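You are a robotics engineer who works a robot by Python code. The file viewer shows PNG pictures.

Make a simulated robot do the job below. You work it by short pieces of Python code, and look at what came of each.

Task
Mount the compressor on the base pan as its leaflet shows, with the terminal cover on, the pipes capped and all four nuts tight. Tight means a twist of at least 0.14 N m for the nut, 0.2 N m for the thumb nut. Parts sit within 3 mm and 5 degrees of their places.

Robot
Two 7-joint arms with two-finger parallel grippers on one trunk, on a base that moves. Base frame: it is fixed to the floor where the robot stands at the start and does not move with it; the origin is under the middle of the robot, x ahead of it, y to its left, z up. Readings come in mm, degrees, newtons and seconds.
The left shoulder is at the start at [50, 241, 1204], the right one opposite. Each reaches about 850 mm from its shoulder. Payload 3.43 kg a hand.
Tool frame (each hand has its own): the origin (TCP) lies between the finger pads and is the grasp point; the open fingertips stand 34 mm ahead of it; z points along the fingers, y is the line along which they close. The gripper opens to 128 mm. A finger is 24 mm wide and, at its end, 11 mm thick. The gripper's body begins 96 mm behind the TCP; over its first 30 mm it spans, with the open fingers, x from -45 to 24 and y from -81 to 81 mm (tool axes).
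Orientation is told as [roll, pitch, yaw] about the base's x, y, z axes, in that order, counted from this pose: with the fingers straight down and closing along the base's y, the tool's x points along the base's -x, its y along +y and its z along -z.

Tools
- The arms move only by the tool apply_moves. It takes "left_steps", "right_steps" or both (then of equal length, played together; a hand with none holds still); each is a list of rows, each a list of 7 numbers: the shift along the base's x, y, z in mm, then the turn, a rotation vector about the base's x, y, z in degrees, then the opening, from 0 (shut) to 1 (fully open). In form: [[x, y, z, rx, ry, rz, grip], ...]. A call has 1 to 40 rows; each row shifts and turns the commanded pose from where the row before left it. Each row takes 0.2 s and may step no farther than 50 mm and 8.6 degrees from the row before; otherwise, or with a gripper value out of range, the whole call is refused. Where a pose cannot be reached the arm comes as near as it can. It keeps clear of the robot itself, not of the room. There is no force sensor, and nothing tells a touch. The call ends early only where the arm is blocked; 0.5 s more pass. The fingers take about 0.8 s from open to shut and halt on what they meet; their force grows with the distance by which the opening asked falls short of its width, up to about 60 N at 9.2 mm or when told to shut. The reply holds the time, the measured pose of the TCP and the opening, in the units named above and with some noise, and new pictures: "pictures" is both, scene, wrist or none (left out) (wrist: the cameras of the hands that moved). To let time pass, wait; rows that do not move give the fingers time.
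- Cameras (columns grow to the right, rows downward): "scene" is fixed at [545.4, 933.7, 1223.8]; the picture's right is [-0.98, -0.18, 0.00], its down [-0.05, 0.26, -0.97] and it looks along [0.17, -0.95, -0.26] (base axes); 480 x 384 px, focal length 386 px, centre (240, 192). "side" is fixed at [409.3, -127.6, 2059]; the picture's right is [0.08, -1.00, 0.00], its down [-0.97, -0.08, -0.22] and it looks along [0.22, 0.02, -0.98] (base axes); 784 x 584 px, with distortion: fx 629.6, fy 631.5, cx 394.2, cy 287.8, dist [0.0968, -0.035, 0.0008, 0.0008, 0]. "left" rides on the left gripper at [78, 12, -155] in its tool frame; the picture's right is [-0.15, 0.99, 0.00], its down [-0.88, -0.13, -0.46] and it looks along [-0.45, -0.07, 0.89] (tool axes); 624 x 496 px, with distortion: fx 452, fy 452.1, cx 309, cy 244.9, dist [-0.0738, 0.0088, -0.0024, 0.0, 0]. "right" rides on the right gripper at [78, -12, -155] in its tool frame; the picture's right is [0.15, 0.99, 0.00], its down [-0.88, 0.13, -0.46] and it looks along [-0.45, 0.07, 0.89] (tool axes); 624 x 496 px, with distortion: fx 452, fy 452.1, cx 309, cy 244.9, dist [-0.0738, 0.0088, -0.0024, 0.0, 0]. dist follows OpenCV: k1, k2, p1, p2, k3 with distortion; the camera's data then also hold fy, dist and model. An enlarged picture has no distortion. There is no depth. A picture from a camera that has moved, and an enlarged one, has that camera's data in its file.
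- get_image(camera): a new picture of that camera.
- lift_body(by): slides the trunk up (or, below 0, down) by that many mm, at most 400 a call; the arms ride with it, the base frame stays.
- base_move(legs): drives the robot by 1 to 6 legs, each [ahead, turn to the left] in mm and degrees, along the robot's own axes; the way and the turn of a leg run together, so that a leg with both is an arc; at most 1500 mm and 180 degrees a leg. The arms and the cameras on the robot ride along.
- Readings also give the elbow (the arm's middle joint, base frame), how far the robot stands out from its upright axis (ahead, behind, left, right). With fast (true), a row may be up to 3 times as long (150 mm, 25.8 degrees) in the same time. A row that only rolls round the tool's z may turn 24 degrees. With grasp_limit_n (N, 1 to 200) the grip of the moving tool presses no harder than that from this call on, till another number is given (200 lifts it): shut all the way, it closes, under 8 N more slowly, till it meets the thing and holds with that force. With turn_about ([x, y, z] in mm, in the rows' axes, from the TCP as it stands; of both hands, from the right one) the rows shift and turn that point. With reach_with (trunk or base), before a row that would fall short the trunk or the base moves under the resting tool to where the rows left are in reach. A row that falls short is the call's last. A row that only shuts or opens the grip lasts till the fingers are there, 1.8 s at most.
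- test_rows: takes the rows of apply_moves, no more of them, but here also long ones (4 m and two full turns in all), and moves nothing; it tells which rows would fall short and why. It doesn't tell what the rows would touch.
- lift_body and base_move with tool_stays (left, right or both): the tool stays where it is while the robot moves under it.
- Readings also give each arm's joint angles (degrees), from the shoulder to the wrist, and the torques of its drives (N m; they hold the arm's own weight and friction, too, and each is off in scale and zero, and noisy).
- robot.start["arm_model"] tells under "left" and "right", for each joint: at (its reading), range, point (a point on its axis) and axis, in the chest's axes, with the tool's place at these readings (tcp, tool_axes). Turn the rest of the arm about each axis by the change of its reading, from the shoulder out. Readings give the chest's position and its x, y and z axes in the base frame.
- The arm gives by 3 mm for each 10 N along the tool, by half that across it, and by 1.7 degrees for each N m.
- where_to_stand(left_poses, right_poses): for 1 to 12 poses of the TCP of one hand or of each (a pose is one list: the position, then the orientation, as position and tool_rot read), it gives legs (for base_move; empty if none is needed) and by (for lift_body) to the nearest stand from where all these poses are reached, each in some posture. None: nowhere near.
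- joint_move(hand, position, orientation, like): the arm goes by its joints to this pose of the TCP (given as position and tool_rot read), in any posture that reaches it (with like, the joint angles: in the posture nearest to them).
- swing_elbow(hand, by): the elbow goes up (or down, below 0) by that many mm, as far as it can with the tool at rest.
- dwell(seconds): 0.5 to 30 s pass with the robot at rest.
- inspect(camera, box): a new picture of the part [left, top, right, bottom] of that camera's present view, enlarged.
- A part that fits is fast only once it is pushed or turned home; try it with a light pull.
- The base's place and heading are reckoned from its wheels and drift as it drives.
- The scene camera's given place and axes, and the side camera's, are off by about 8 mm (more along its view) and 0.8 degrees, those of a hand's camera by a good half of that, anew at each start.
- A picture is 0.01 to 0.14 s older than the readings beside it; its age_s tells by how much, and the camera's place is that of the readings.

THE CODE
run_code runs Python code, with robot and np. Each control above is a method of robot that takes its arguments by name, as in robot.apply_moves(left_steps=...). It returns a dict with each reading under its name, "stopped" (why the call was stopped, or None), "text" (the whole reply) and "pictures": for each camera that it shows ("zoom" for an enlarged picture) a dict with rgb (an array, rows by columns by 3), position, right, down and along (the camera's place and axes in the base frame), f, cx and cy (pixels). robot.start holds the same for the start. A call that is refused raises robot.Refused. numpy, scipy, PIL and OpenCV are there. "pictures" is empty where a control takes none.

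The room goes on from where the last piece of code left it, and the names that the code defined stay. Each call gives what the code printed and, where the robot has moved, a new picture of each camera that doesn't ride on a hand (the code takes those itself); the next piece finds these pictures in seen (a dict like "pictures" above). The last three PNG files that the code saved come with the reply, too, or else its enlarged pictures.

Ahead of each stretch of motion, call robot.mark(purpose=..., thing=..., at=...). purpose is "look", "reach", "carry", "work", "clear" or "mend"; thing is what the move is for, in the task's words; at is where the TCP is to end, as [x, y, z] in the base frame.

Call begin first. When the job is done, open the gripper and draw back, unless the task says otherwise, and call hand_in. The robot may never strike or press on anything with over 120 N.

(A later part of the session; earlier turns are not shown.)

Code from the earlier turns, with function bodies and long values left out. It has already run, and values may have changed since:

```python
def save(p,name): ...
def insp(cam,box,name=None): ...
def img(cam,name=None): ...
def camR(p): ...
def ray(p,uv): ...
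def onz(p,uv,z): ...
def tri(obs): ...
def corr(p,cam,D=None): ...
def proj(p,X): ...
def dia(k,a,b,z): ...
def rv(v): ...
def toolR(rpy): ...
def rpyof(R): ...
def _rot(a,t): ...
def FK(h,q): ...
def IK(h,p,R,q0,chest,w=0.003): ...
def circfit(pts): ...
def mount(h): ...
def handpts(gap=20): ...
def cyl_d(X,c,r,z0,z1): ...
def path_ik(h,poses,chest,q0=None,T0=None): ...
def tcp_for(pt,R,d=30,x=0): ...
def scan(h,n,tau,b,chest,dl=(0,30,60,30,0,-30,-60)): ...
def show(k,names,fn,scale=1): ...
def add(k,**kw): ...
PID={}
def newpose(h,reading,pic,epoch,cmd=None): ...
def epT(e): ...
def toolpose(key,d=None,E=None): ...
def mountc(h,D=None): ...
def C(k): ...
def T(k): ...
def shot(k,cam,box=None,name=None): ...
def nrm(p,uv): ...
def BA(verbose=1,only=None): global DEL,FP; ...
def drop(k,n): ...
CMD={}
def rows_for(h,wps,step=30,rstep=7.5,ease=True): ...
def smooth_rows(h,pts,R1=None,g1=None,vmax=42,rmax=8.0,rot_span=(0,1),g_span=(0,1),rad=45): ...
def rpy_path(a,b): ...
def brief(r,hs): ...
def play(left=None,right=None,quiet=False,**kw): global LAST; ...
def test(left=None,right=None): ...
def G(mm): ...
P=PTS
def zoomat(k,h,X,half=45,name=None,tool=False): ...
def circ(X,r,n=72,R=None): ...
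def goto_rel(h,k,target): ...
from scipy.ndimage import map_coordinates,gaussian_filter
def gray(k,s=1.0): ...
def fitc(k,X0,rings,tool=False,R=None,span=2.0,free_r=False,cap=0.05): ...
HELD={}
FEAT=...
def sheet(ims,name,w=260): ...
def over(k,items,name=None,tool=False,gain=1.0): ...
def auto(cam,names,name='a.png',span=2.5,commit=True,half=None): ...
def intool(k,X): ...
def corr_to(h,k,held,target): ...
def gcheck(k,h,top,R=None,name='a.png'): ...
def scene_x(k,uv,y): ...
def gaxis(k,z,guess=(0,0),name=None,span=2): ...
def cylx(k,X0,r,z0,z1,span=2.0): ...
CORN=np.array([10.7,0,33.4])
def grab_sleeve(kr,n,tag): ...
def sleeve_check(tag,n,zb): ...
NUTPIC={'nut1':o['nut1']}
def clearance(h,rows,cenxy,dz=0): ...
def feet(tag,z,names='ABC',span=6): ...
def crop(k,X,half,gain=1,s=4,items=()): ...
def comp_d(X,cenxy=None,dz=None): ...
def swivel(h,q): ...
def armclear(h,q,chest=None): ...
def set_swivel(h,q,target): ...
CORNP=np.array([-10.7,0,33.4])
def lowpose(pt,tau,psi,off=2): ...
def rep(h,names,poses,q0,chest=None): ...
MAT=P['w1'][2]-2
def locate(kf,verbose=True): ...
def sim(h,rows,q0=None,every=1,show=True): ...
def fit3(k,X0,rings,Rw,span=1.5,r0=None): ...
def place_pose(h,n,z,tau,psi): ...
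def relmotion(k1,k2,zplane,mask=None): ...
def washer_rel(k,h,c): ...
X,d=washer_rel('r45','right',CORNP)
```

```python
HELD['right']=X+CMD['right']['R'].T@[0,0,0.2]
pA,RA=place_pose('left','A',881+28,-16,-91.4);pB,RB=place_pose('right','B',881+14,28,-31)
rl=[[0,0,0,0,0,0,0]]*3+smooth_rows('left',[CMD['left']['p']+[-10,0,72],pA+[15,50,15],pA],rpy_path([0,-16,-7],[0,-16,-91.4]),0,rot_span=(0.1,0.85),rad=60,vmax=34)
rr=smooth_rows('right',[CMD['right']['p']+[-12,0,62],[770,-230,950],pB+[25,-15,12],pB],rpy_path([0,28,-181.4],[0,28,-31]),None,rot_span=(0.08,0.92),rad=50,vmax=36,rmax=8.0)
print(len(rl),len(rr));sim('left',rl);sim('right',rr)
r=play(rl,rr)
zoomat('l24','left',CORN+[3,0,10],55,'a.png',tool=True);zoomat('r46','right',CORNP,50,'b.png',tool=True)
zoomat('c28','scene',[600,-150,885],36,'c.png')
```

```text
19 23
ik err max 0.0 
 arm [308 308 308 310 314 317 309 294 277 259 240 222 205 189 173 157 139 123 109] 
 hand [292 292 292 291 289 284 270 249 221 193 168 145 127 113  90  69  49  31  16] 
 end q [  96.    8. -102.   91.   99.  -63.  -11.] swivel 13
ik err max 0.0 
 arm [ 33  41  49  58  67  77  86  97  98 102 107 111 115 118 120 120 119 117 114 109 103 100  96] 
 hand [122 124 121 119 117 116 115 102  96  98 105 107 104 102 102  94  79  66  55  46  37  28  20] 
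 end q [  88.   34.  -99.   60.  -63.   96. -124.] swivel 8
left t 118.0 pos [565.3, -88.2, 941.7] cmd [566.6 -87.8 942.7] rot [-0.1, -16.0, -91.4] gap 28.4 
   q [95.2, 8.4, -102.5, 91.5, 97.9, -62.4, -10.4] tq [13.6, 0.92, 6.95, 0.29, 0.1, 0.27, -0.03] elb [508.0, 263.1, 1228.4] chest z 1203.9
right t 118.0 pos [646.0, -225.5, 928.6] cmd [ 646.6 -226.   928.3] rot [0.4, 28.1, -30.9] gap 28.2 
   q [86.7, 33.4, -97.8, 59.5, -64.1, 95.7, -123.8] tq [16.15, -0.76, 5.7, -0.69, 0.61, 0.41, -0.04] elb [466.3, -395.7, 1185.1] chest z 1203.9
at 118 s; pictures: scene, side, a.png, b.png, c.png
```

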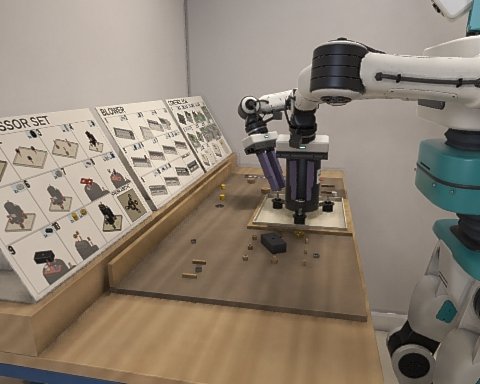

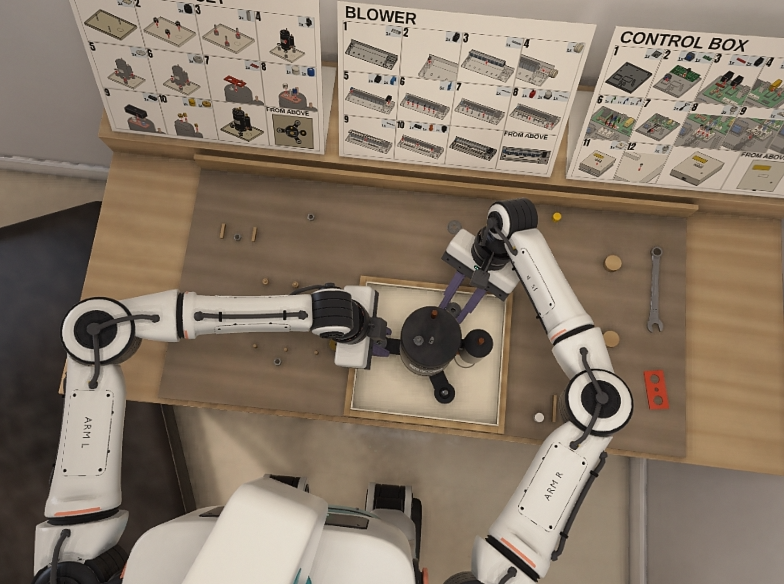

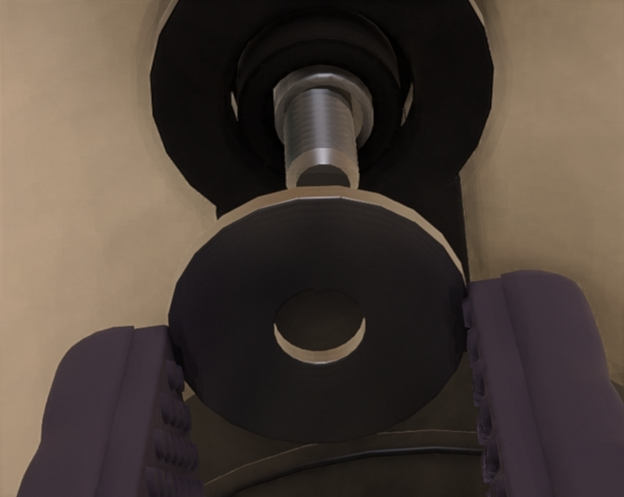

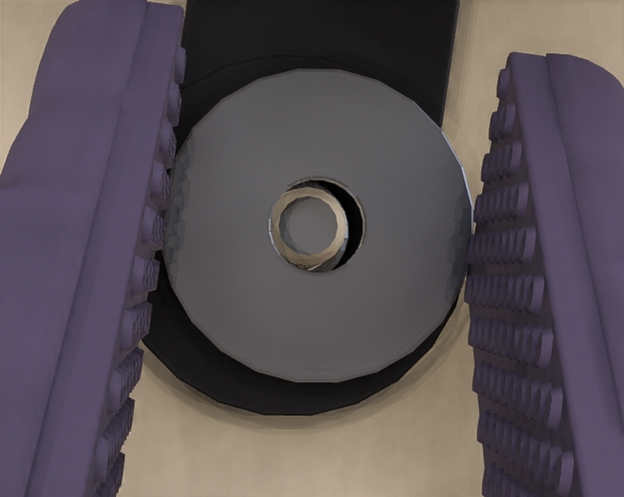

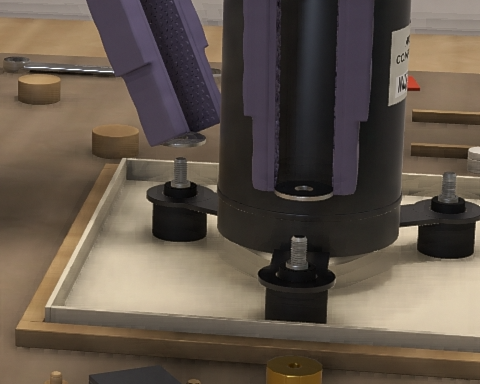

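```python
def stud_rel(k,n,held,rings=None,span=2,name=None,X0=None):
    X=fitc(k,P[n] if X0 is None else X0,rings or FEAT[n],span=span,cap=0.1);p,R=toolpose(PID[k]);w=p+R@held;d=X-w
    if name: over(k,[circ(X+[0,0,r[0]],r[1]) for r in (rings or FEAT[n])]+[circ(w,4.6)],name,gain=1.4)
    print(n,'target - held',d,'(fit vs map',(X-P[n])[:2],')');return d
HELD['left']=fitc('l24',HELD['left'],[(0,14.9,-70,70)],tool=True,R=CMD['left']['R'].T@rv([0,0,90]),span=1);print(HELD['left'])
HELD['right']=fitc('r46',HELD['right'],[(0,14.9)],tool=True,R=CMD['right']['R'].T,span=1);print(HELD['right'])
dA=stud_rel('l24','A',HELD['left'],[(0,3,20,160),(-1,4,10,170)],name='a.png');dB=stud_rel('r46','B',HELD['right'],name='b.png')
print(scene_x('c28',(304,190),P['A'][1]),scene_x('c28',(299.5,238),P['A'][1]),scene_x('c28',(183,140),P['B'][1]),scene_x('c28',(180,159),P['B'][1]))
```

```text
[ 9.43  0.01 32.36]
[-7.95 -0.08 33.5 ]
A target - held [  1.23  -1.25 -27.33] (fit vs map [ 0.11 -1.69] )
B target - held [ -0.5   -0.02 -13.79] (fit vs map [0.81 0.48] )
[565.   -87.56 906.18] [566.3  -87.56 880.35] [ 637.8  -221.52  892.64] [ 639.28 -221.52  881.11]
at 118 s; pictures: a.png, b.png
```

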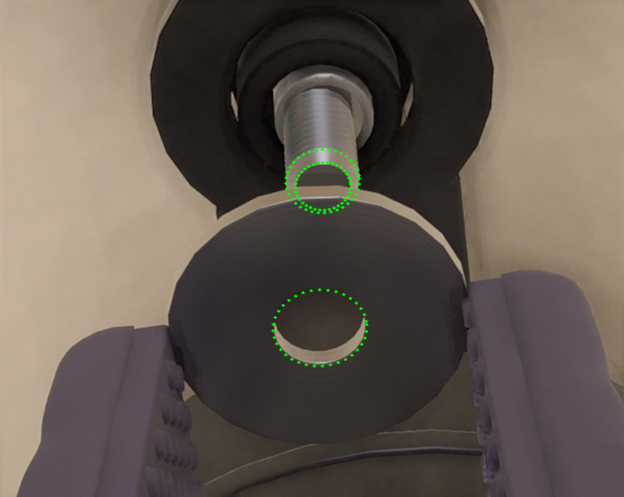

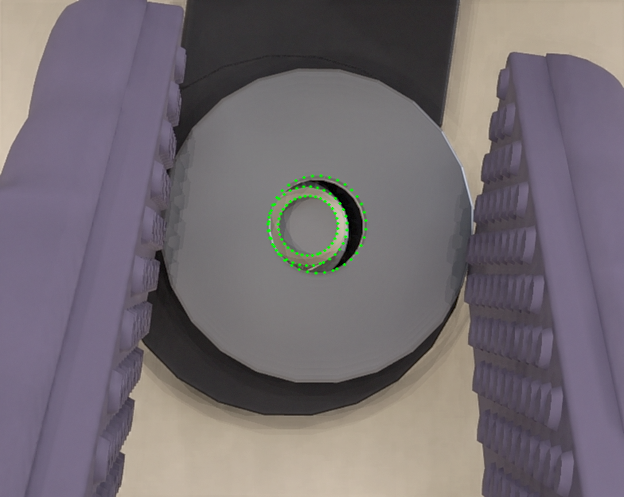

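```python
r=play([[0.6,-0.35,-9,0,0,0,0],[0.6,-0.35,-8,0,0,0,0],[0,0,-4.5,0,0,0,0]],[[-0.3,0,-3,0,0,0,G(20)],[-0.2,0,-3,0,0,0,G(20)],[0,0,-2.5,0,0,0,G(20)]])
zoomat('l25','left',CORN+[3,0,0],42,tool=True);zoomat('r47','right',CORNP,42,tool=True)
dA=stud_rel('l25','A',HELD['left'],[(0,3,200,340)],name='a.png');dB=stud_rel('r47','B',HELD['right'],name='b.png')
zoomat('c29','scene',[600,-150,885],32,'c.png')
```

```text
left t 119.1 pos [567.0, -89.3, 920.5] cmd [567.8 -88.5 921.2] rot [-0.1, -16.0, -91.4] gap 28.4 
   q [93.3, 7.7, -104.6, 90.2, 96.5, -60.1, -10.9] tq [13.96, 0.21, 6.84, 0.33, 0.16, 0.22, -0.03] elb [507.2, 262.5, 1218.9] chest z 1207.0
right t 119.1 pos [645.9, -225.8, 919.8] cmd [ 646.1 -226.   919.8] rot [0.4, 28.1, -30.9] gap 28.2 
   q [85.6, 33.0, -97.9, 58.9, -64.4, 94.9, -124.4] tq [16.47, -0.2, 5.42, -0.33, 0.51, 0.33, 0.03] elb [465.6, -388.8, 1183.6] chest z 1207.0
A target - held [-0.86 -1.   -5.94] (fit vs map [-0.3  -2.23] )
B target - held [-0.31 -0.32 -4.95] (fit vs map [0.25 0.09] )
at 119 s; pictures: scene, side, a.png, b.png, c.png
```

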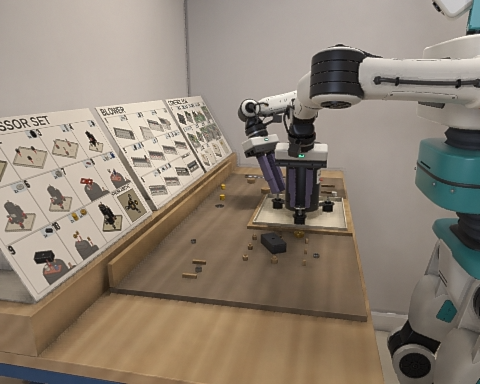

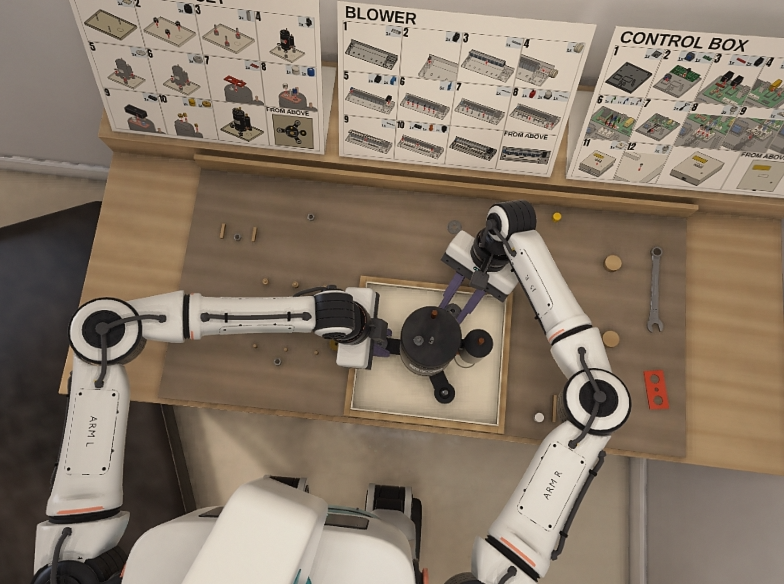

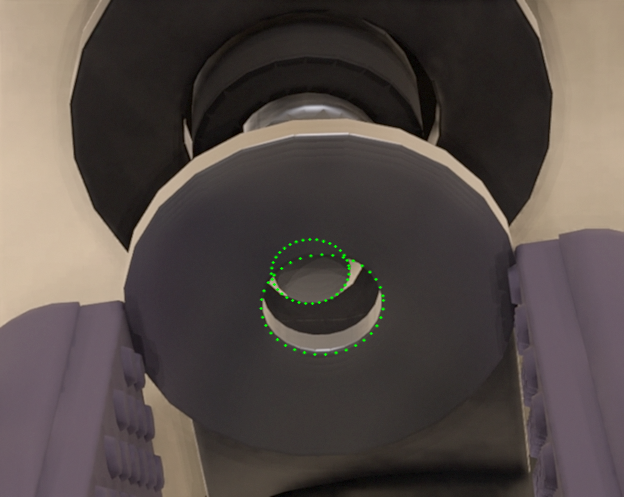

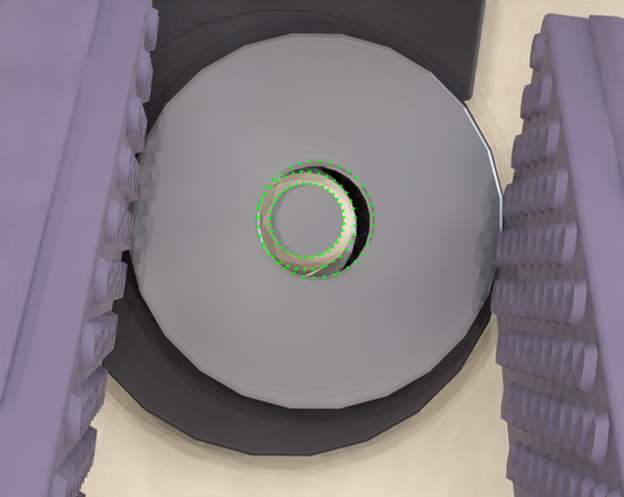

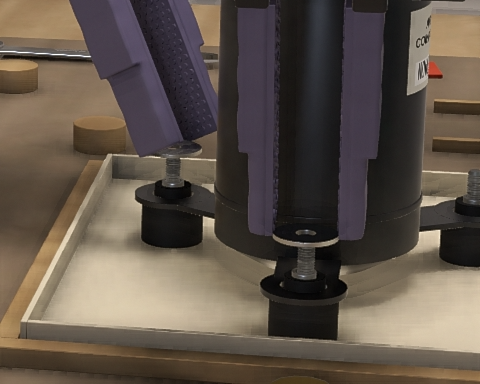

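```python
g=G(20)
r=play([[-0.8,-0.3,-1,0,0,0,0]]+[[0,0,-2,0,0,0,0]]*3+[[0,0,-3.5,0,0,0,0]]*2,[[-0.3,-0.3,-1,0,0,0,g]]+[[0,0,-2,0,0,0,g]]*3+[[0,0,-3.5,0,0,0,g]]*2)
zoomat('l26','left',CORN+[3,0,0],42,'a.png',tool=True);zoomat('r48','right',CORNP,42,'b.png',tool=True)
zoomat('c30','scene',[600,-150,885],32,'c.png')
```

```text
left t 120.5 pos [566.4, -88.5, 906.2] cmd [567.  -88.8 907.2] rot [-0.1, -16.0, -91.4] gap 28.4 
   q [91.8, 7.4, -105.5, 89.8, 95.1, -59.0, -10.7] tq [13.18, 0.1, 6.71, -0.07, 0.08, 0.35, -0.06] elb [507.2, 259.4, 1212.7] chest z 1207.0
right t 120.5 pos [646.5, -227.2, 905.6] cmd [ 645.8 -226.3  905.8] rot [0.3, 28.0, -30.9] gap 28.2 
   q [84.2, 32.8, -98.1, 58.2, -65.0, 93.7, -125.2] tq [16.2, -0.43, 5.43, -0.26, 0.45, 0.3, -0.02] elb [469.2, -390.8, 1177.4] chest z 1207.0
at 121 s; pictures: scene, side, a.png, b.png, c.png
```

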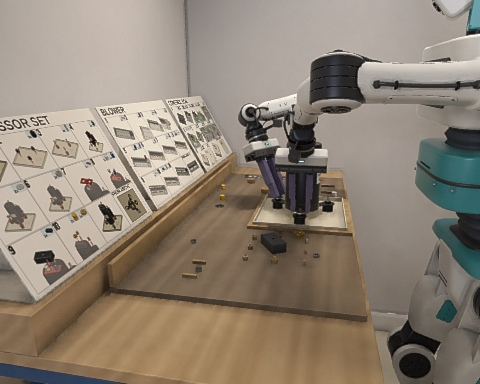

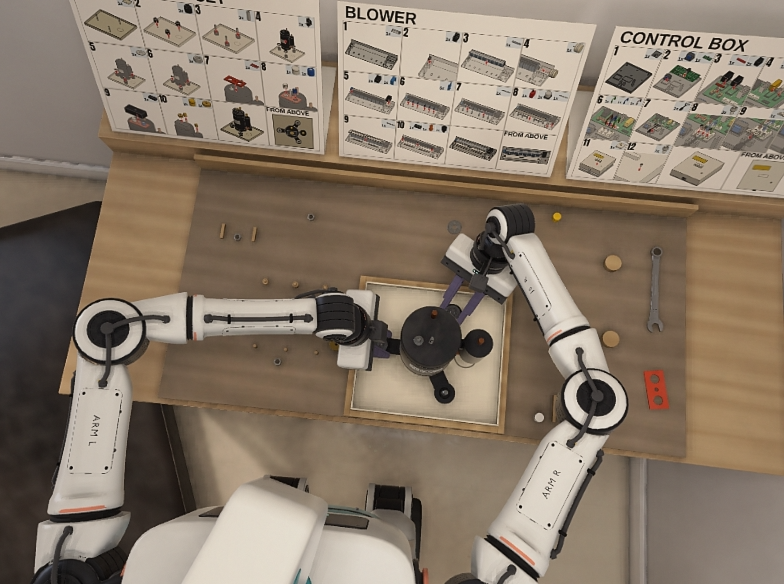

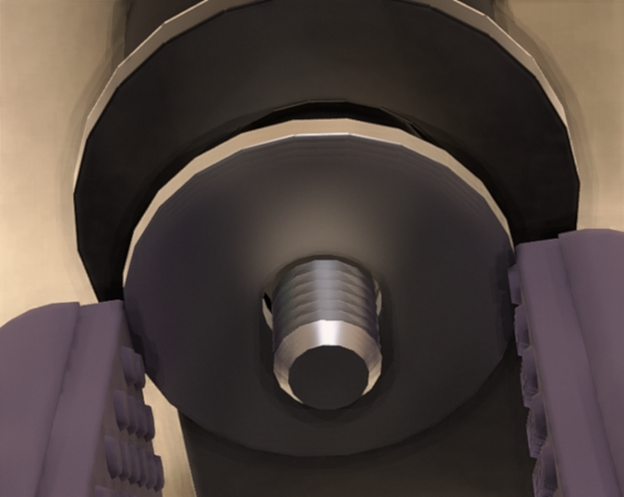

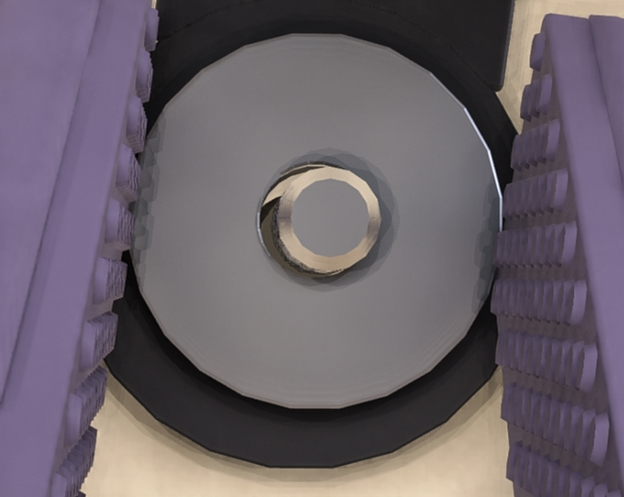

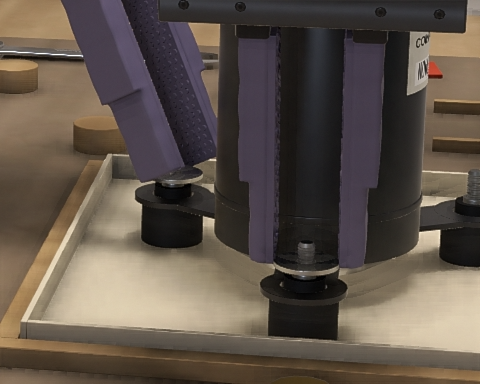

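```python
def hexpts(X,ang,R=np.eye(3),af=13.0,n=8):
    v=[af/np.sqrt(3)*np.array([np.cos(np.radians(ang+30+60*i)),np.sin(np.radians(ang+30+60*i)),0]) for i in range(7)]
    pts=[];nn=[]
    for i in range(6):
        for t in np.linspace(0.12,0.88,n): pts.append(v[i]+(v[i+1]-v[i])*t)
    return np.array(X)+np.array(pts)@R.T
def hexfit(k,X,tool=False,R=np.eye(3),name=None,cap=0.05):
    """angle of a flat's normal (mod 60)"""
    c=T(k) if tool else C(k);g=gray(k,1.0);gy,gx=np.gradient(g,axis=(0,1));sc=[];A=np.arange(0,60,0.5)
    for a in A:
        s=0
        for dz,af in((0,12.4),(-0.4,13.0)):
            u=proj(c,hexpts(np.array(X)+R@[0,0,dz],a,R,af)).reshape(6,-1,2);t=u[:,-1]-u[:,0];n=np.c_[t[:,1],-t[:,0]];n/=np.linalg.norm(n,axis=1)[:,None]
            uu=u.reshape(-1,2).T[::-1];nn=np.repeat(n,u.shape[1],0)
            s+=np.tanh(np.sqrt(sum((map_coordinates(gx[...,i],uu,order=1)*nn[:,0]+map_coordinates(gy[...,i],uu,order=1)*nn[:,1])**2 for i in range(3)))/cap).mean()
        sc.append(s)
    a=A[np.argmax(gaussian_filter(np.array(sc),2,mode='wrap'))]
    if name: over(k,[hexpts(X,a,R)],name,tool=tool)
    return a
NA={};ims=[]
for n in('nut1','nut2','nut3'):
    if n=='nut1': k,X=NUTPIC['nut1']
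    else:
        k='sn'+n;zoomat(k,'side',P[n],49);X=fitc(k,P[n],[(0,4.4)],span=1)
    NA[n]=hexfit(k,X);print(n,P[n],NA[n]);ims.append(crop(k,X,40 if n!='nut1' else 130,1.3,items=[hexpts(X,NA[n])]))
sheet(ims,'a.png',w=350)
STR=[[onz(C('s7'),uv,MAT+7) for uv in l] for l in([(107,203),(123,203),(110,286),(94,285)],[(293,222),(309,223),(297,306),(280,305)])];print(np.array(STR))
print(tri([(C('s7'),(107,203)),(C('c24'),(266,313))]),tri([(C('s7'),(293,222)),(C('c24'),(327,232))]))
```

```text
nut1 [522.27 108.49 837.11] 10.0
nut2 [766.64 219.69 837.08] 9.0
nut3 [821.24  76.55 837.08] 13.5
[[[790.88 253.46 837.96]
  [791.32 248.02 837.96]
  [761.64 248.32 837.96]
  [761.55 253.78 837.96]]

 [[789.25 189.38 837.96]
  [789.33 183.9  837.96]
  [759.72 184.18 837.96]
  [759.61 189.97 837.96]]]
(array([790.87, 253.32, 838.58]), [0.2, 0.2]) (array([789.21, 189.31, 838.24]), [0.0, 0.0])
at 121 s; pictures: a.png
```

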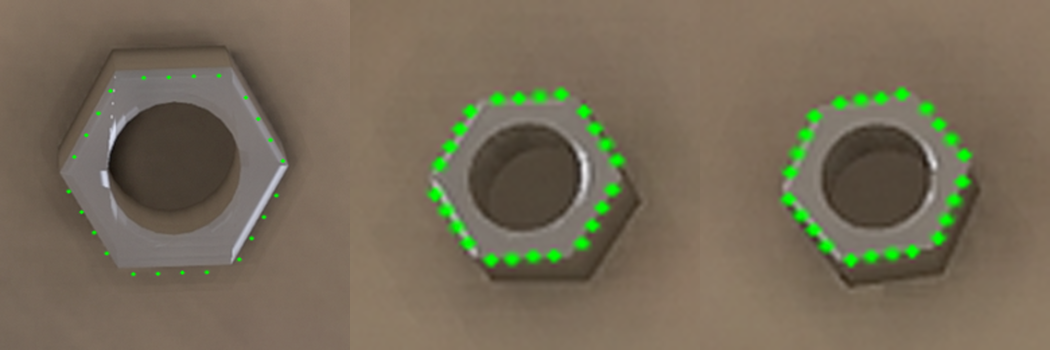

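```python
robot.mark(purpose='clear',thing='washers on the left and the far stud',at=[*P['w3'][:2],886])
r=play([[0,0,-0.8,0,0,0,0],[0,0,0,0,0,0,G(39)]],[[0.3,0.3,-0.8,0,0,0,g],[0,0,0,0,0,0,G(39)]],quiet=True)
zoomat('l27','left',CORN+[3,0,0],50,'a.png',tool=True);zoomat('r49','right',CORNP,50,'b.png',tool=True)
def cornerpose(pt,tau,psi,back=0.0):
    """lowest fingertip corner at pt, moved 'back' mm toward the side that the hand leans to"""
    R=toolR([0,tau,psi]);c=CORNP if tau>0 else CORN;lean=-R[:,2].copy();lean[2]=0;lean/=np.linalg.norm(lean)
    return np.array(pt,float)+back*lean-R@c,R
pl,Rl=cornerpose([*P['nut2'][:2],MAT+26],-23,-22,1.5)
rl=smooth_rows('left',[CMD['left']['p']+[0,12,50],pl+[-25,-20,35],pl],rpy_path([0,-16,-91.4],[0,-23,-22]),G(22),rot_span=(0.15,0.9),g_span=(0.4,0.9),rad=40,vmax=36)
pr,Rr=cornerpose([*P['w3'][:2],MAT+20],16,-178,0.0)
rr=smooth_rows('right',[CMD['right']['p']+[22,-13,45],[760,-235,945],pr],rpy_path([0,28,-31],[0,16,-178]),G(42),rot_span=(0.05,0.95),g_span=(0.3,0.8),rad=40,vmax=36,rmax=8.4)
print(len(rl),len(rr));sim('left',rl);sim('right',rr)
print(robot.test_rows(left_steps=rl+[[0,0,0,0,0,0,rl[-1][6]]]*(len(rr)-len(rl)),right_steps=rr)['text'])
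```

```text
14 20
ik err max 0.0 
 arm [ 99 121 144 164 186 211 236 260 284 306 325 336 344 351] 
 hand [ 22  32  51  74 101 133 164 192 220 248 275 297 314 325] 
 end q [  92.   40. -111.   81.   85.  -49.   23.] swivel 16
ik err max 0.0 
 arm [ 87  97 107 116 123 128 130 131 130 127 124 119 113 107 100  94  89  84  80  76] 
 hand [ 24  26  27  30  35  43  49  58  63  68  76  82  81  82  86  95 108 111 114 117] 
 end q [  90.   21. -113.   50.  -82.   58.   28.] swivel 21
every row is in reach
at 121 s; pictures: scene, side, a.png, b.png
```

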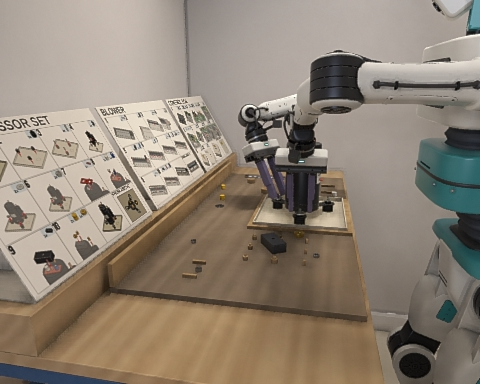

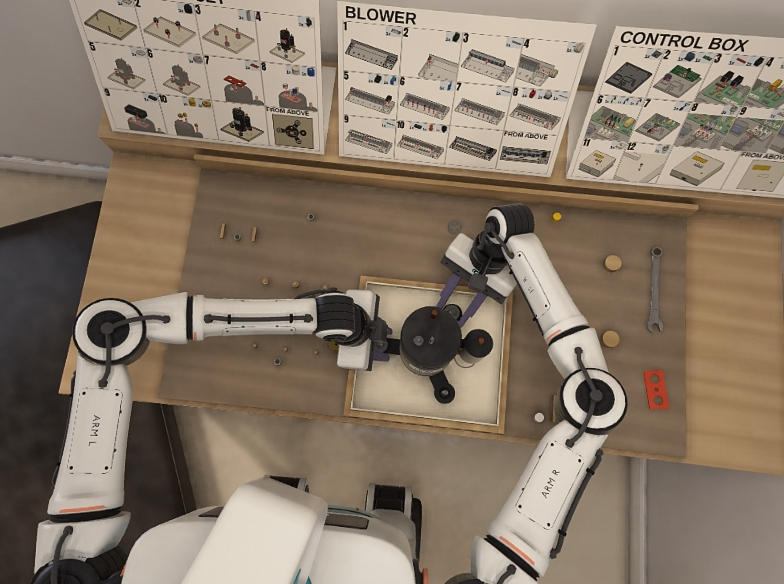

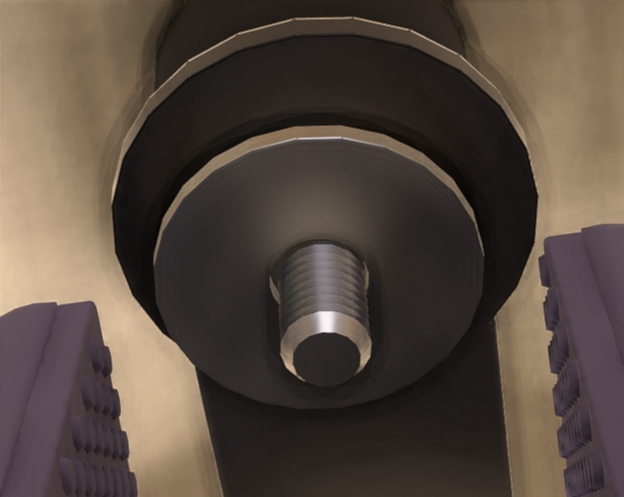

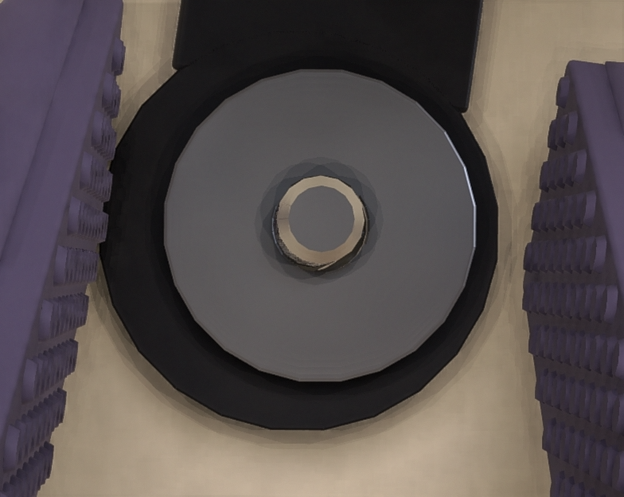

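```python
robot.mark(purpose='reach',thing='last washer; left hand to a nut',at=list(pr))
r=play(rl,rr)
kr,o=auto('right',['w3','y1'],'a.png');locate(kr)
kl,o2=auto('left',['nut2','nut3'],'c.png');locate(kl)
k,X=o2['nut2'];NA['nut2']=hexfit(k,X,name='b.png');print(NA)
```

```text
left t 126.0 pos [762.5, 223.0, 891.0] cmd [762.3 221.4 891.9] rot [-0.1, -22.8, -21.8] gap 22.1 
   q [92.6, 39.7, -111.8, 81.2, 86.0, -49.0, 23.2] tq [14.45, -0.07, 6.55, -0.12, -0.03, 0.39, -0.06] elb [447.3, 423.7, 1207.6] chest z 1204.3
right t 126.0 pos [825.6, -218.4, 886.1] cmd [ 825.5 -218.9  886. ] rot [0.1, 16.0, -177.6] gap 41.3 
   q [90.5, 20.2, -114.2, 49.5, -81.3, 58.0, 27.8] tq [18.59, -0.08, 4.46, -1.83, -0.21, -0.36, 0.02] elb [494.3, -332.3, 1197.1] chest z 1204.3
w3 [-0.51 -0.66]; y1 [-0.49 -0.61]; 
located [ 825.45 -217.95  885.6 ] [   0.07   15.9  -177.8 ] cmd [ 825.54 -218.86  886.02] res 0.2
nut2 [-0.14 -0.35]; nut3 [ 0.29 -0.49]; 
located [762.59 221.93 890.74] [ -0.1  -22.78 -21.82] cmd [762.28 221.45 891.89] res 0.5
{'nut1': np.float64(10.0), 'nut2': np.float64(5.0), 'nut3': np.float64(13.5)}
at 126 s; pictures: scene, side, a.png, c.png, b.png
```

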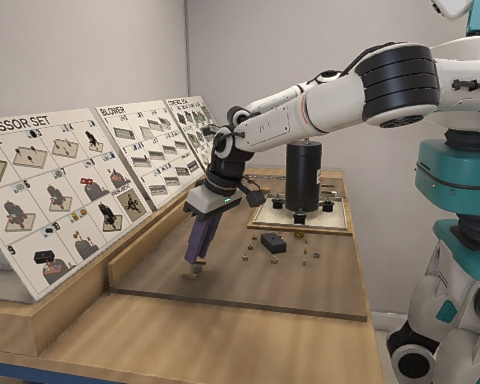

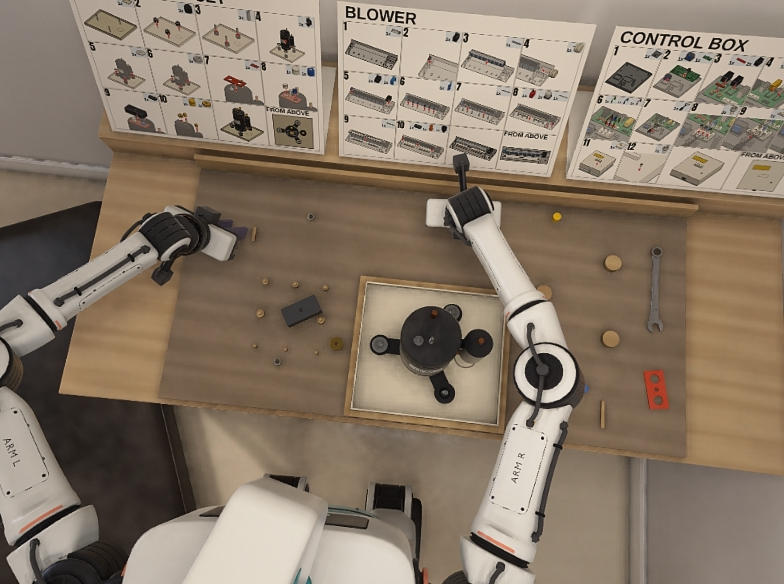

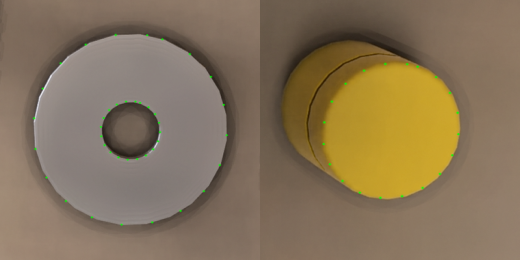

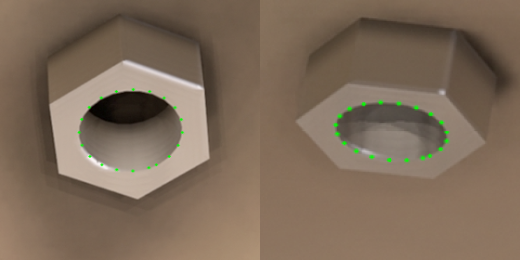

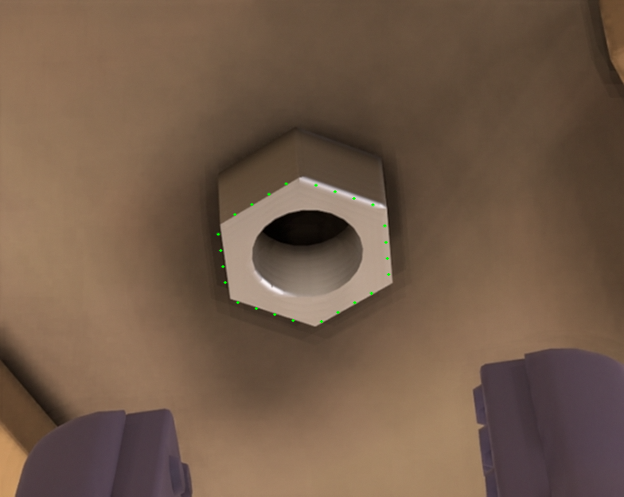

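```python
NA['nut2']=hexfit(k,P['nut2']);print(NA['nut2'])
def to_pose(h,kf,p,R):
    """commanded pose that brings the real hand to (p,R), by the pose found for picture kf"""
    pa,Ra=toolpose(PID[kf]);return CMD[h]['p']+p-pa,R@Ra.T@CMD[h]['R']
tl,Rl=to_pose('left',kl,*cornerpose([*P['nut2'][:2],MAT+2.4],-23,NA['nut2']-30,1.5))
tr,Rr=to_pose('right',kr,*cornerpose([*P['w3'][:2],MAT+0.7],16,-178,0.5))
rl=rows_for('left',[(tl+[0,0,11],Rl,G(21),7),(tl,None,G(21),4)]);rr=rows_for('right',[(tr+[0,0,4],Rr,G(41),6),(tr,None,G(40),1.4)])
r=play(rl,rr)
X,d=washer_rel('r50','right',CORNP);zoomat('l28','left',CORN,42,'a.png',tool=True)
print(toolpose(PID['l28'])[0]+CMD['left']['R']@CORN,toolpose(PID['r50'])[0]+CMD['right']['R']@CORNP)
```

```text
5.0
left t 127.8 pos [761.1, 222.0, 867.9] cmd [762.1 221.2 869.4] rot [0.1, -23.0, -25.1] gap 22.1 
   q [89.6, 39.5, -111.6, 79.6, 85.8, -46.3, 18.9] tq [14.55, -0.19, 6.67, 0.08, -0.03, 0.41, -0.06] elb [450.2, 422.7, 1195.0] chest z 1204.3
right t 127.8 pos [825.1, -219.2, 869.0] cmd [ 825.1 -219.8  867.1] rot [0.0, 16.0, -178.4] gap 40.3 
   q [88.4, 19.3, -114.2, 47.4, -81.5, 56.6, 27.4] tq [17.13, 0.76, 3.71, -1.85, -0.26, -0.07, -0.01] elb [496.1, -327.2, 1184.7] chest z 1204.3
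washer from corner (base axes) [-0.59  0.69  1.  ]
[763.94 220.02 834.07] [ 823.87 -219.52  833.31]
at 128 s; pictures: scene, side, b.png, a.png
```

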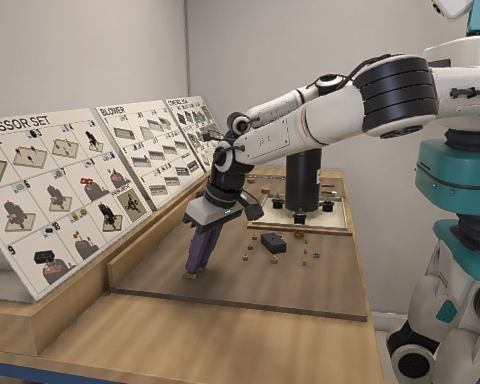

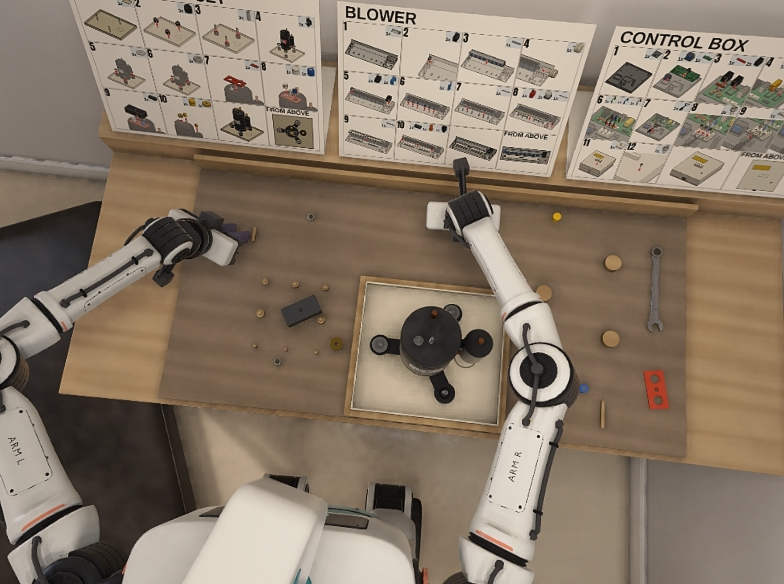

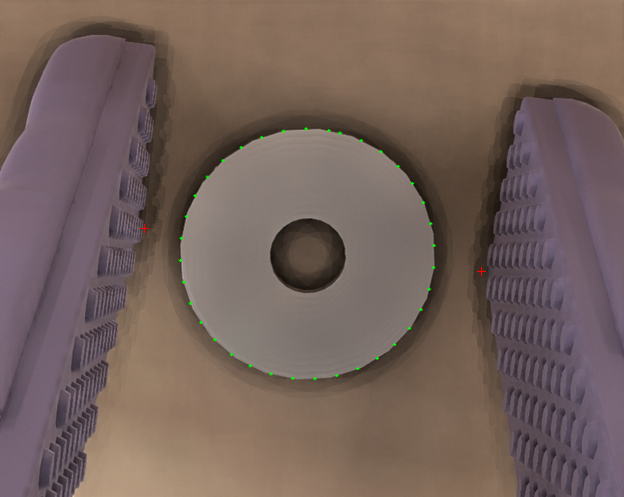

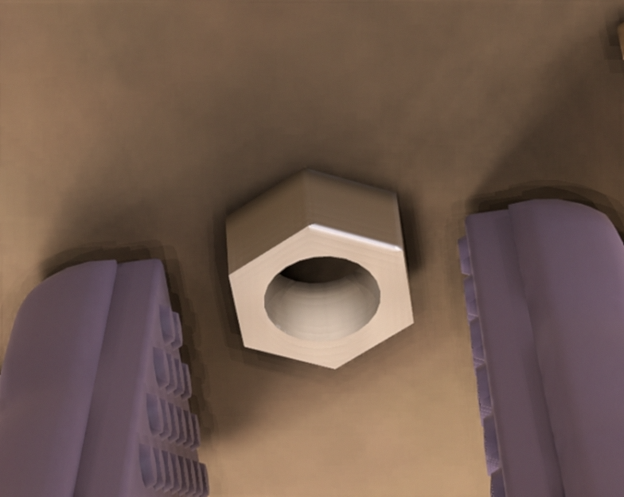

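```python
r=play([[0,0,-0.4,0,0,0,G(21)],[0,0,0,0,0,0,0]],[[0,0.5,-0.2,0,0,0,G(40)],[0,0,0,0,0,0,G(20)]],grasp_limit_n=14)
X,d=washer_rel('r51','right',CORNP);HELD['right']=X
def nut_in_tool(k,h,X0,name=None,span=2.5):
    zoomat(k,h,X0,42,tool=True);Rw=CMD[h]['R'].T
    X=fitc(k,X0,[(0,4.4)],tool=True,R=Rw,span=span,cap=0.1);a=hexfit(k,X,tool=True,R=Rw)
    if name: over(k,[circ(X,4.4,R=Rw),hexpts(X,a,Rw),hexpts(X+Rw@[0,0,-6.3],a,Rw)],name,tool=True)
    c=CORN if (CMD[h]['R']@CORN)[2]<(CMD[h]['R']@CORNP)[2] else CORNP
    print('nut top from corner (base axes)',CMD[h]['R']@(X-c),'flat normal',a,'closing axis',round((rpyof(CMD[h]['R'])[2]+90)%60,1));return X,a
p,R=toolpose(PID['l28']);Xn,a=nut_in_tool('l29','left',CORN+CMD['left']['R'].T@[1.5,-0.6,4.0],'a.png');HELD['left']=Xn
```

```text
left t 129.3 pos [760.2, 222.0, 867.9] cmd [762.1 221.2 869. ] rot [0.2, -23.1, -25.1] gap 12.6 
   q [89.5, 39.5, -111.6, 79.8, 85.6, -46.2, 19.0] tq [14.62, 0.52, 6.37, -0.03, 0.0, 0.37, -0.06] elb [448.0, 424.6, 1192.4] chest z 1204.3
right t 129.3 pos [826.4, -218.1, 868.0] cmd [ 825.1 -219.3  866.9] rot [0.0, 16.1, -178.4] gap 28.3 
   q [88.5, 19.5, -114.3, 48.0, -81.8, 56.4, 27.9] tq [16.35, -0.14, 3.84, -1.81, -0.06, -0.08, -0.03] elb [495.0, -329.0, 1188.7] chest z 1204.3
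washer from corner (base axes) [-0.37 -0.06  1.  ]
nut top from corner (base axes) [ 2.48 -1.22  4.  ] flat normal 58.5 closing axis 4.8
at 129 s; pictures: scene, side, b.png, a.png
```

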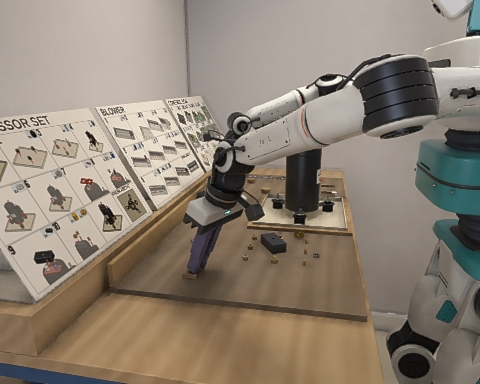

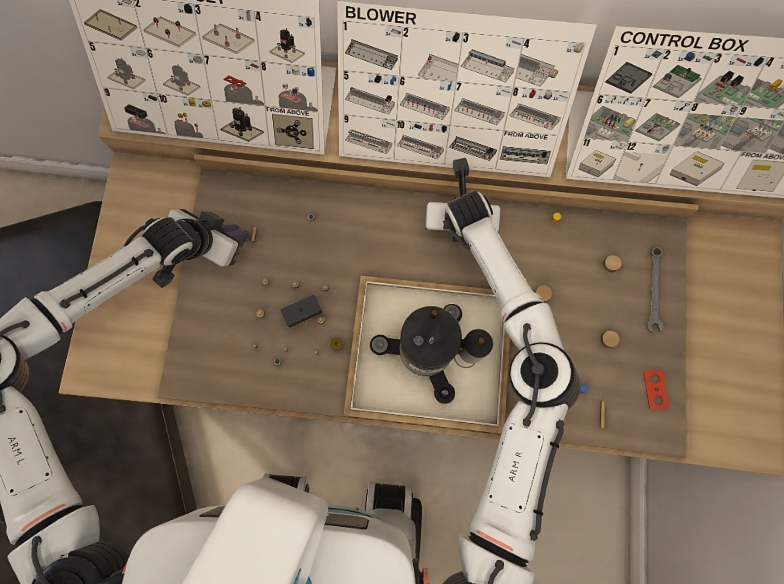

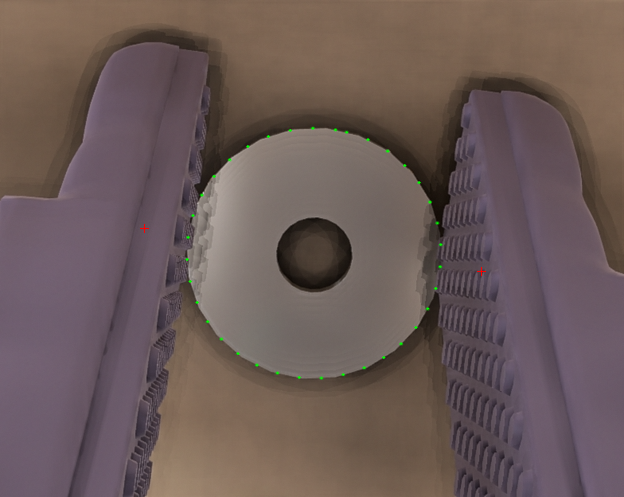

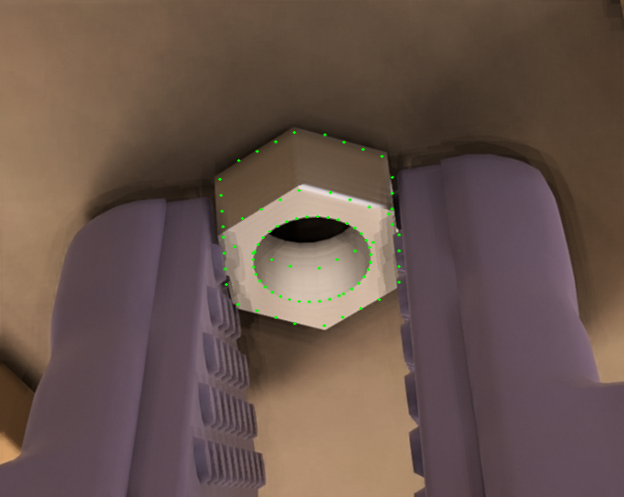

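```python
pC,RC=place_pose('right','C',881+12,16,-146)
rr=smooth_rows('right',[CMD['right']['p']+[-5,-5,75],[700,-385,950],[500,-365,950],pC+[-18,-22,8],pC],rpy_path([0,16,-178],[0,16,-146]),None,rot_span=(0.1,0.8),rad=70,vmax=38)
pA,RA=place_pose('left','A',881+6.3+14,-23,-91.4+58)
rl=[[0]*7]*6+smooth_rows('left',[CMD['left']['p']+[-3,0,70],pA+[-10,45,25],pA],rpy_path([0,-23,-25],[0,-23,-91.4+58]),0,rot_span=(0.1,0.85),rad=50,vmax=34)
print(len(rl),len(rr));qL,_=sim('left',rl);qR,_=sim('right',rr)
n=max(len(rl),len(rr));print(robot.test_rows(left_steps=rl+[[0]*7]*(n-len(rl)),right_steps=rr+[[0,0,0,0,0,0,g]]*(n-len(rr)))['text'])
a=pA+handpts(14)@RA.T;b=pC+handpts(30)@RC.T
from scipy.spatial import cKDTree
print('hand to hand',cKDTree(a).query(b)[0].min())
```

```text
22 19
ik err max 0.0 
 arm [353 353 353 353 353 353 355 357 352 335 312 288 264 240 219 199 182 168 154 137 118 102] 
 hand [326 326 326 326 326 326 326 324 313 290 262 233 203 174 145 119  96  77  61  45  29  15] 
 end q [  97.    6. -107.  106.   69.  -65.   74.] swivel 15
ik err max 7.6 
 arm [ 76  93 109 121 128 134 136 139 139 138 138 145 151 149 142 133 120 107  97] 
 hand [115 119 118 113 101  96  85  72  61  51  39  45  56  52  47  37  32  31  14] 
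 end q [  96.   70. -110.  141. -110.   67.   41.] swivel 7
every row is in reach
hand to hand 50.82994622983802
at 129 s; pictures: scene, side
```

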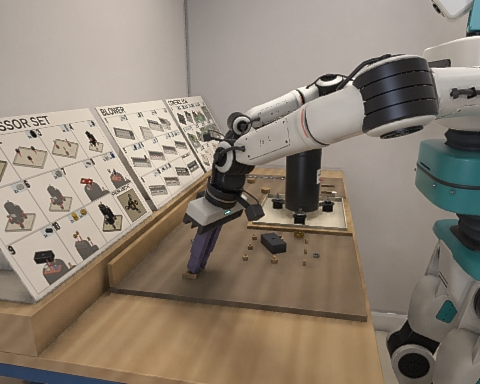

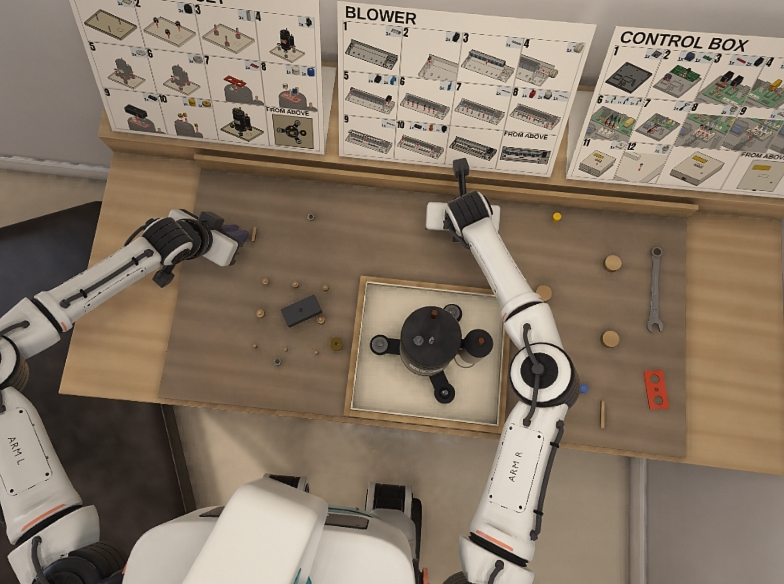

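```python
rr=smooth_rows('right',[CMD['right']['p']+[-5,-5,75],[700,-385,950],[510,-365,950],pC+[-8,-28,6],pC],rpy_path([0,16,-178],[0,16,-146]),None,rot_span=(0.1,0.8),rad=70,vmax=36)
sim('right',rr)
robot.mark(purpose='carry',thing='washer onto the near stud; nut toward the left stud',at=[*P['C'][:2],905])
r=play(rl,rr)
zoomat('r52','right',CORNP,46,tool=True)
HELD['right']=fitc('r52',HELD['right'],[(0,14.9)],tool=True,R=CMD['right']['R'].T,span=1)
dC=stud_rel('r52','C',HELD['right'],name='b.png')
zoomat('l30','left',CORN+[3,0,5],46,'a.png',tool=True)
zoomat('c31','scene',[525,-150,885],32,'c.png')
```

```text
ik err max 2.7 
 arm [ 75  90 106 118 126 131 135 138 140 139 137 139 144 146 142 133 124 119 106  97] 
 hand [115 119 120 115 105  97  92  78  67  58  47  38  46  51  44  38  28  24  27  14] 
 end q [ 102.   69. -116.  141. -110.   65.   42.] swivel 10
left t 134.1 pos [560.6, -84.6, 932.2] cmd [561.7 -84.2 932.2] rot [0.0, -23.3, -33.4] gap 12.6 
   q [96.6, 5.9, -107.2, 105.8, 68.5, -64.2, 74.1] tq [11.66, 0.94, 6.21, 0.42, -0.3, 0.21, 0.01] elb [506.8, 253.7, 1238.5] chest z 1208.1
right t 134.1 pos [488.7, -216.1, 927.1] cmd [ 488.  -216.3  927.1] rot [0.1, 16.1, -146.2] gap 28.3 
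   q [104.5, 67.9, -119.7, 140.7, -110.5, 63.4, 42.7] tq [8.19, -1.53, 4.9, 0.73, -0.19, -0.29, -0.06] elb [326.6, -521.1, 1231.4] chest z 1208.1
C target - held [ -1.42  -0.44 -11.99] (fit vs map [-0.73 -0.31] )
at 134 s; pictures: scene, side, b.png, a.png, c.png
```

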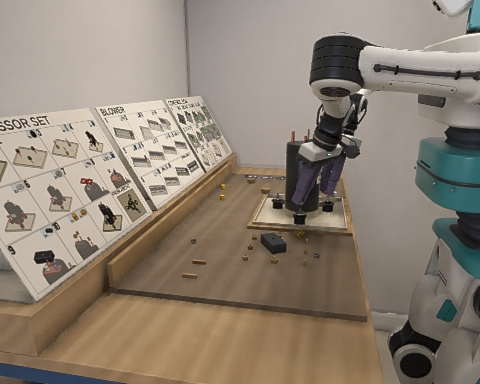

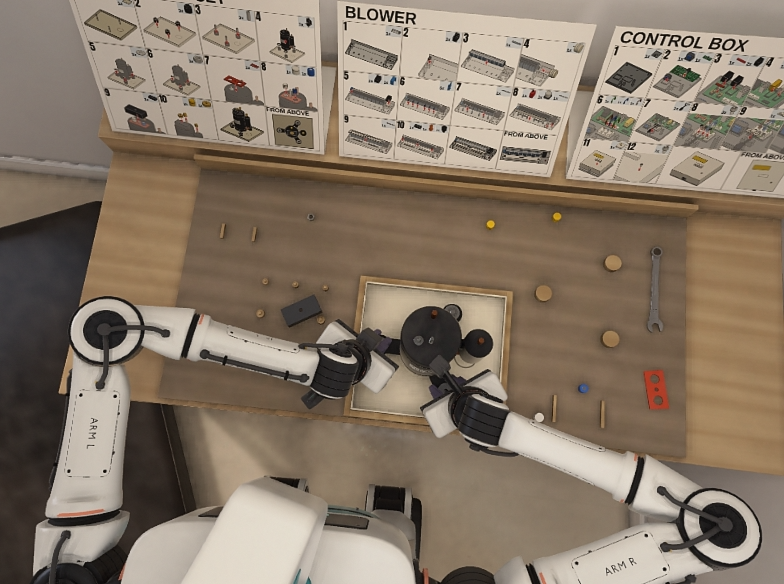

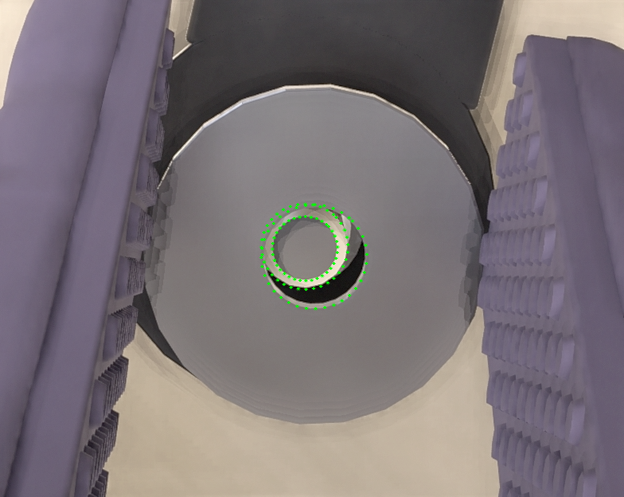

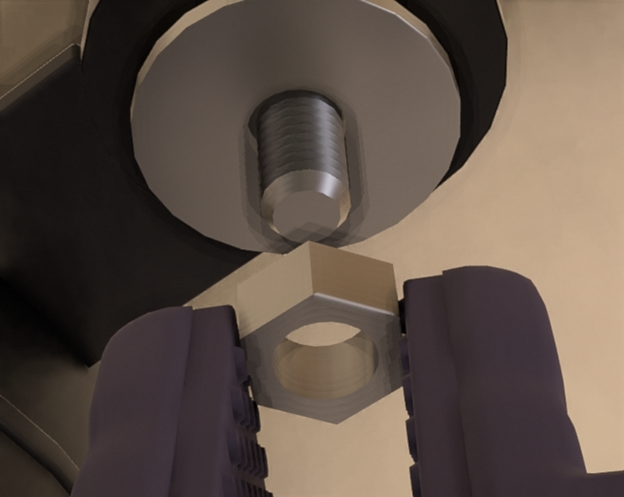

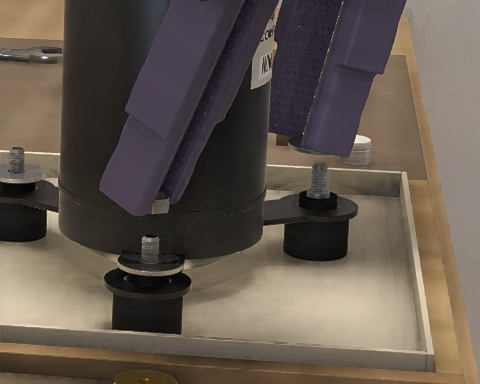

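```python
r=play(None,[[-0.8,-0.25,-3,0,0,0,g],[-0.55,-0.2,-3.5,0,0,0,g]]+[[0,0,-2,0,0,0,g]]*3+[[0,0,-3,0,0,0,g]]*3)
zoomat('r53','right',CORNP,46,'b.png',tool=True);zoomat('c32','scene',[525,-150,885],32,'c.png')
```

```text
right t 136.0 pos [487.1, -216.3, 906.1] cmd [ 486.7 -216.8  905.6] rot [0.1, 16.1, -146.2] gap 28.3 
   q [100.6, 67.1, -121.1, 139.8, -115.7, 61.3, 44.4] tq [7.65, -1.62, 4.91, 1.02, -0.25, -0.24, 0.01] elb [332.5, -523.2, 1224.3] chest z 1208.1
at 136 s; pictures: scene, side, b.png, c.png
```

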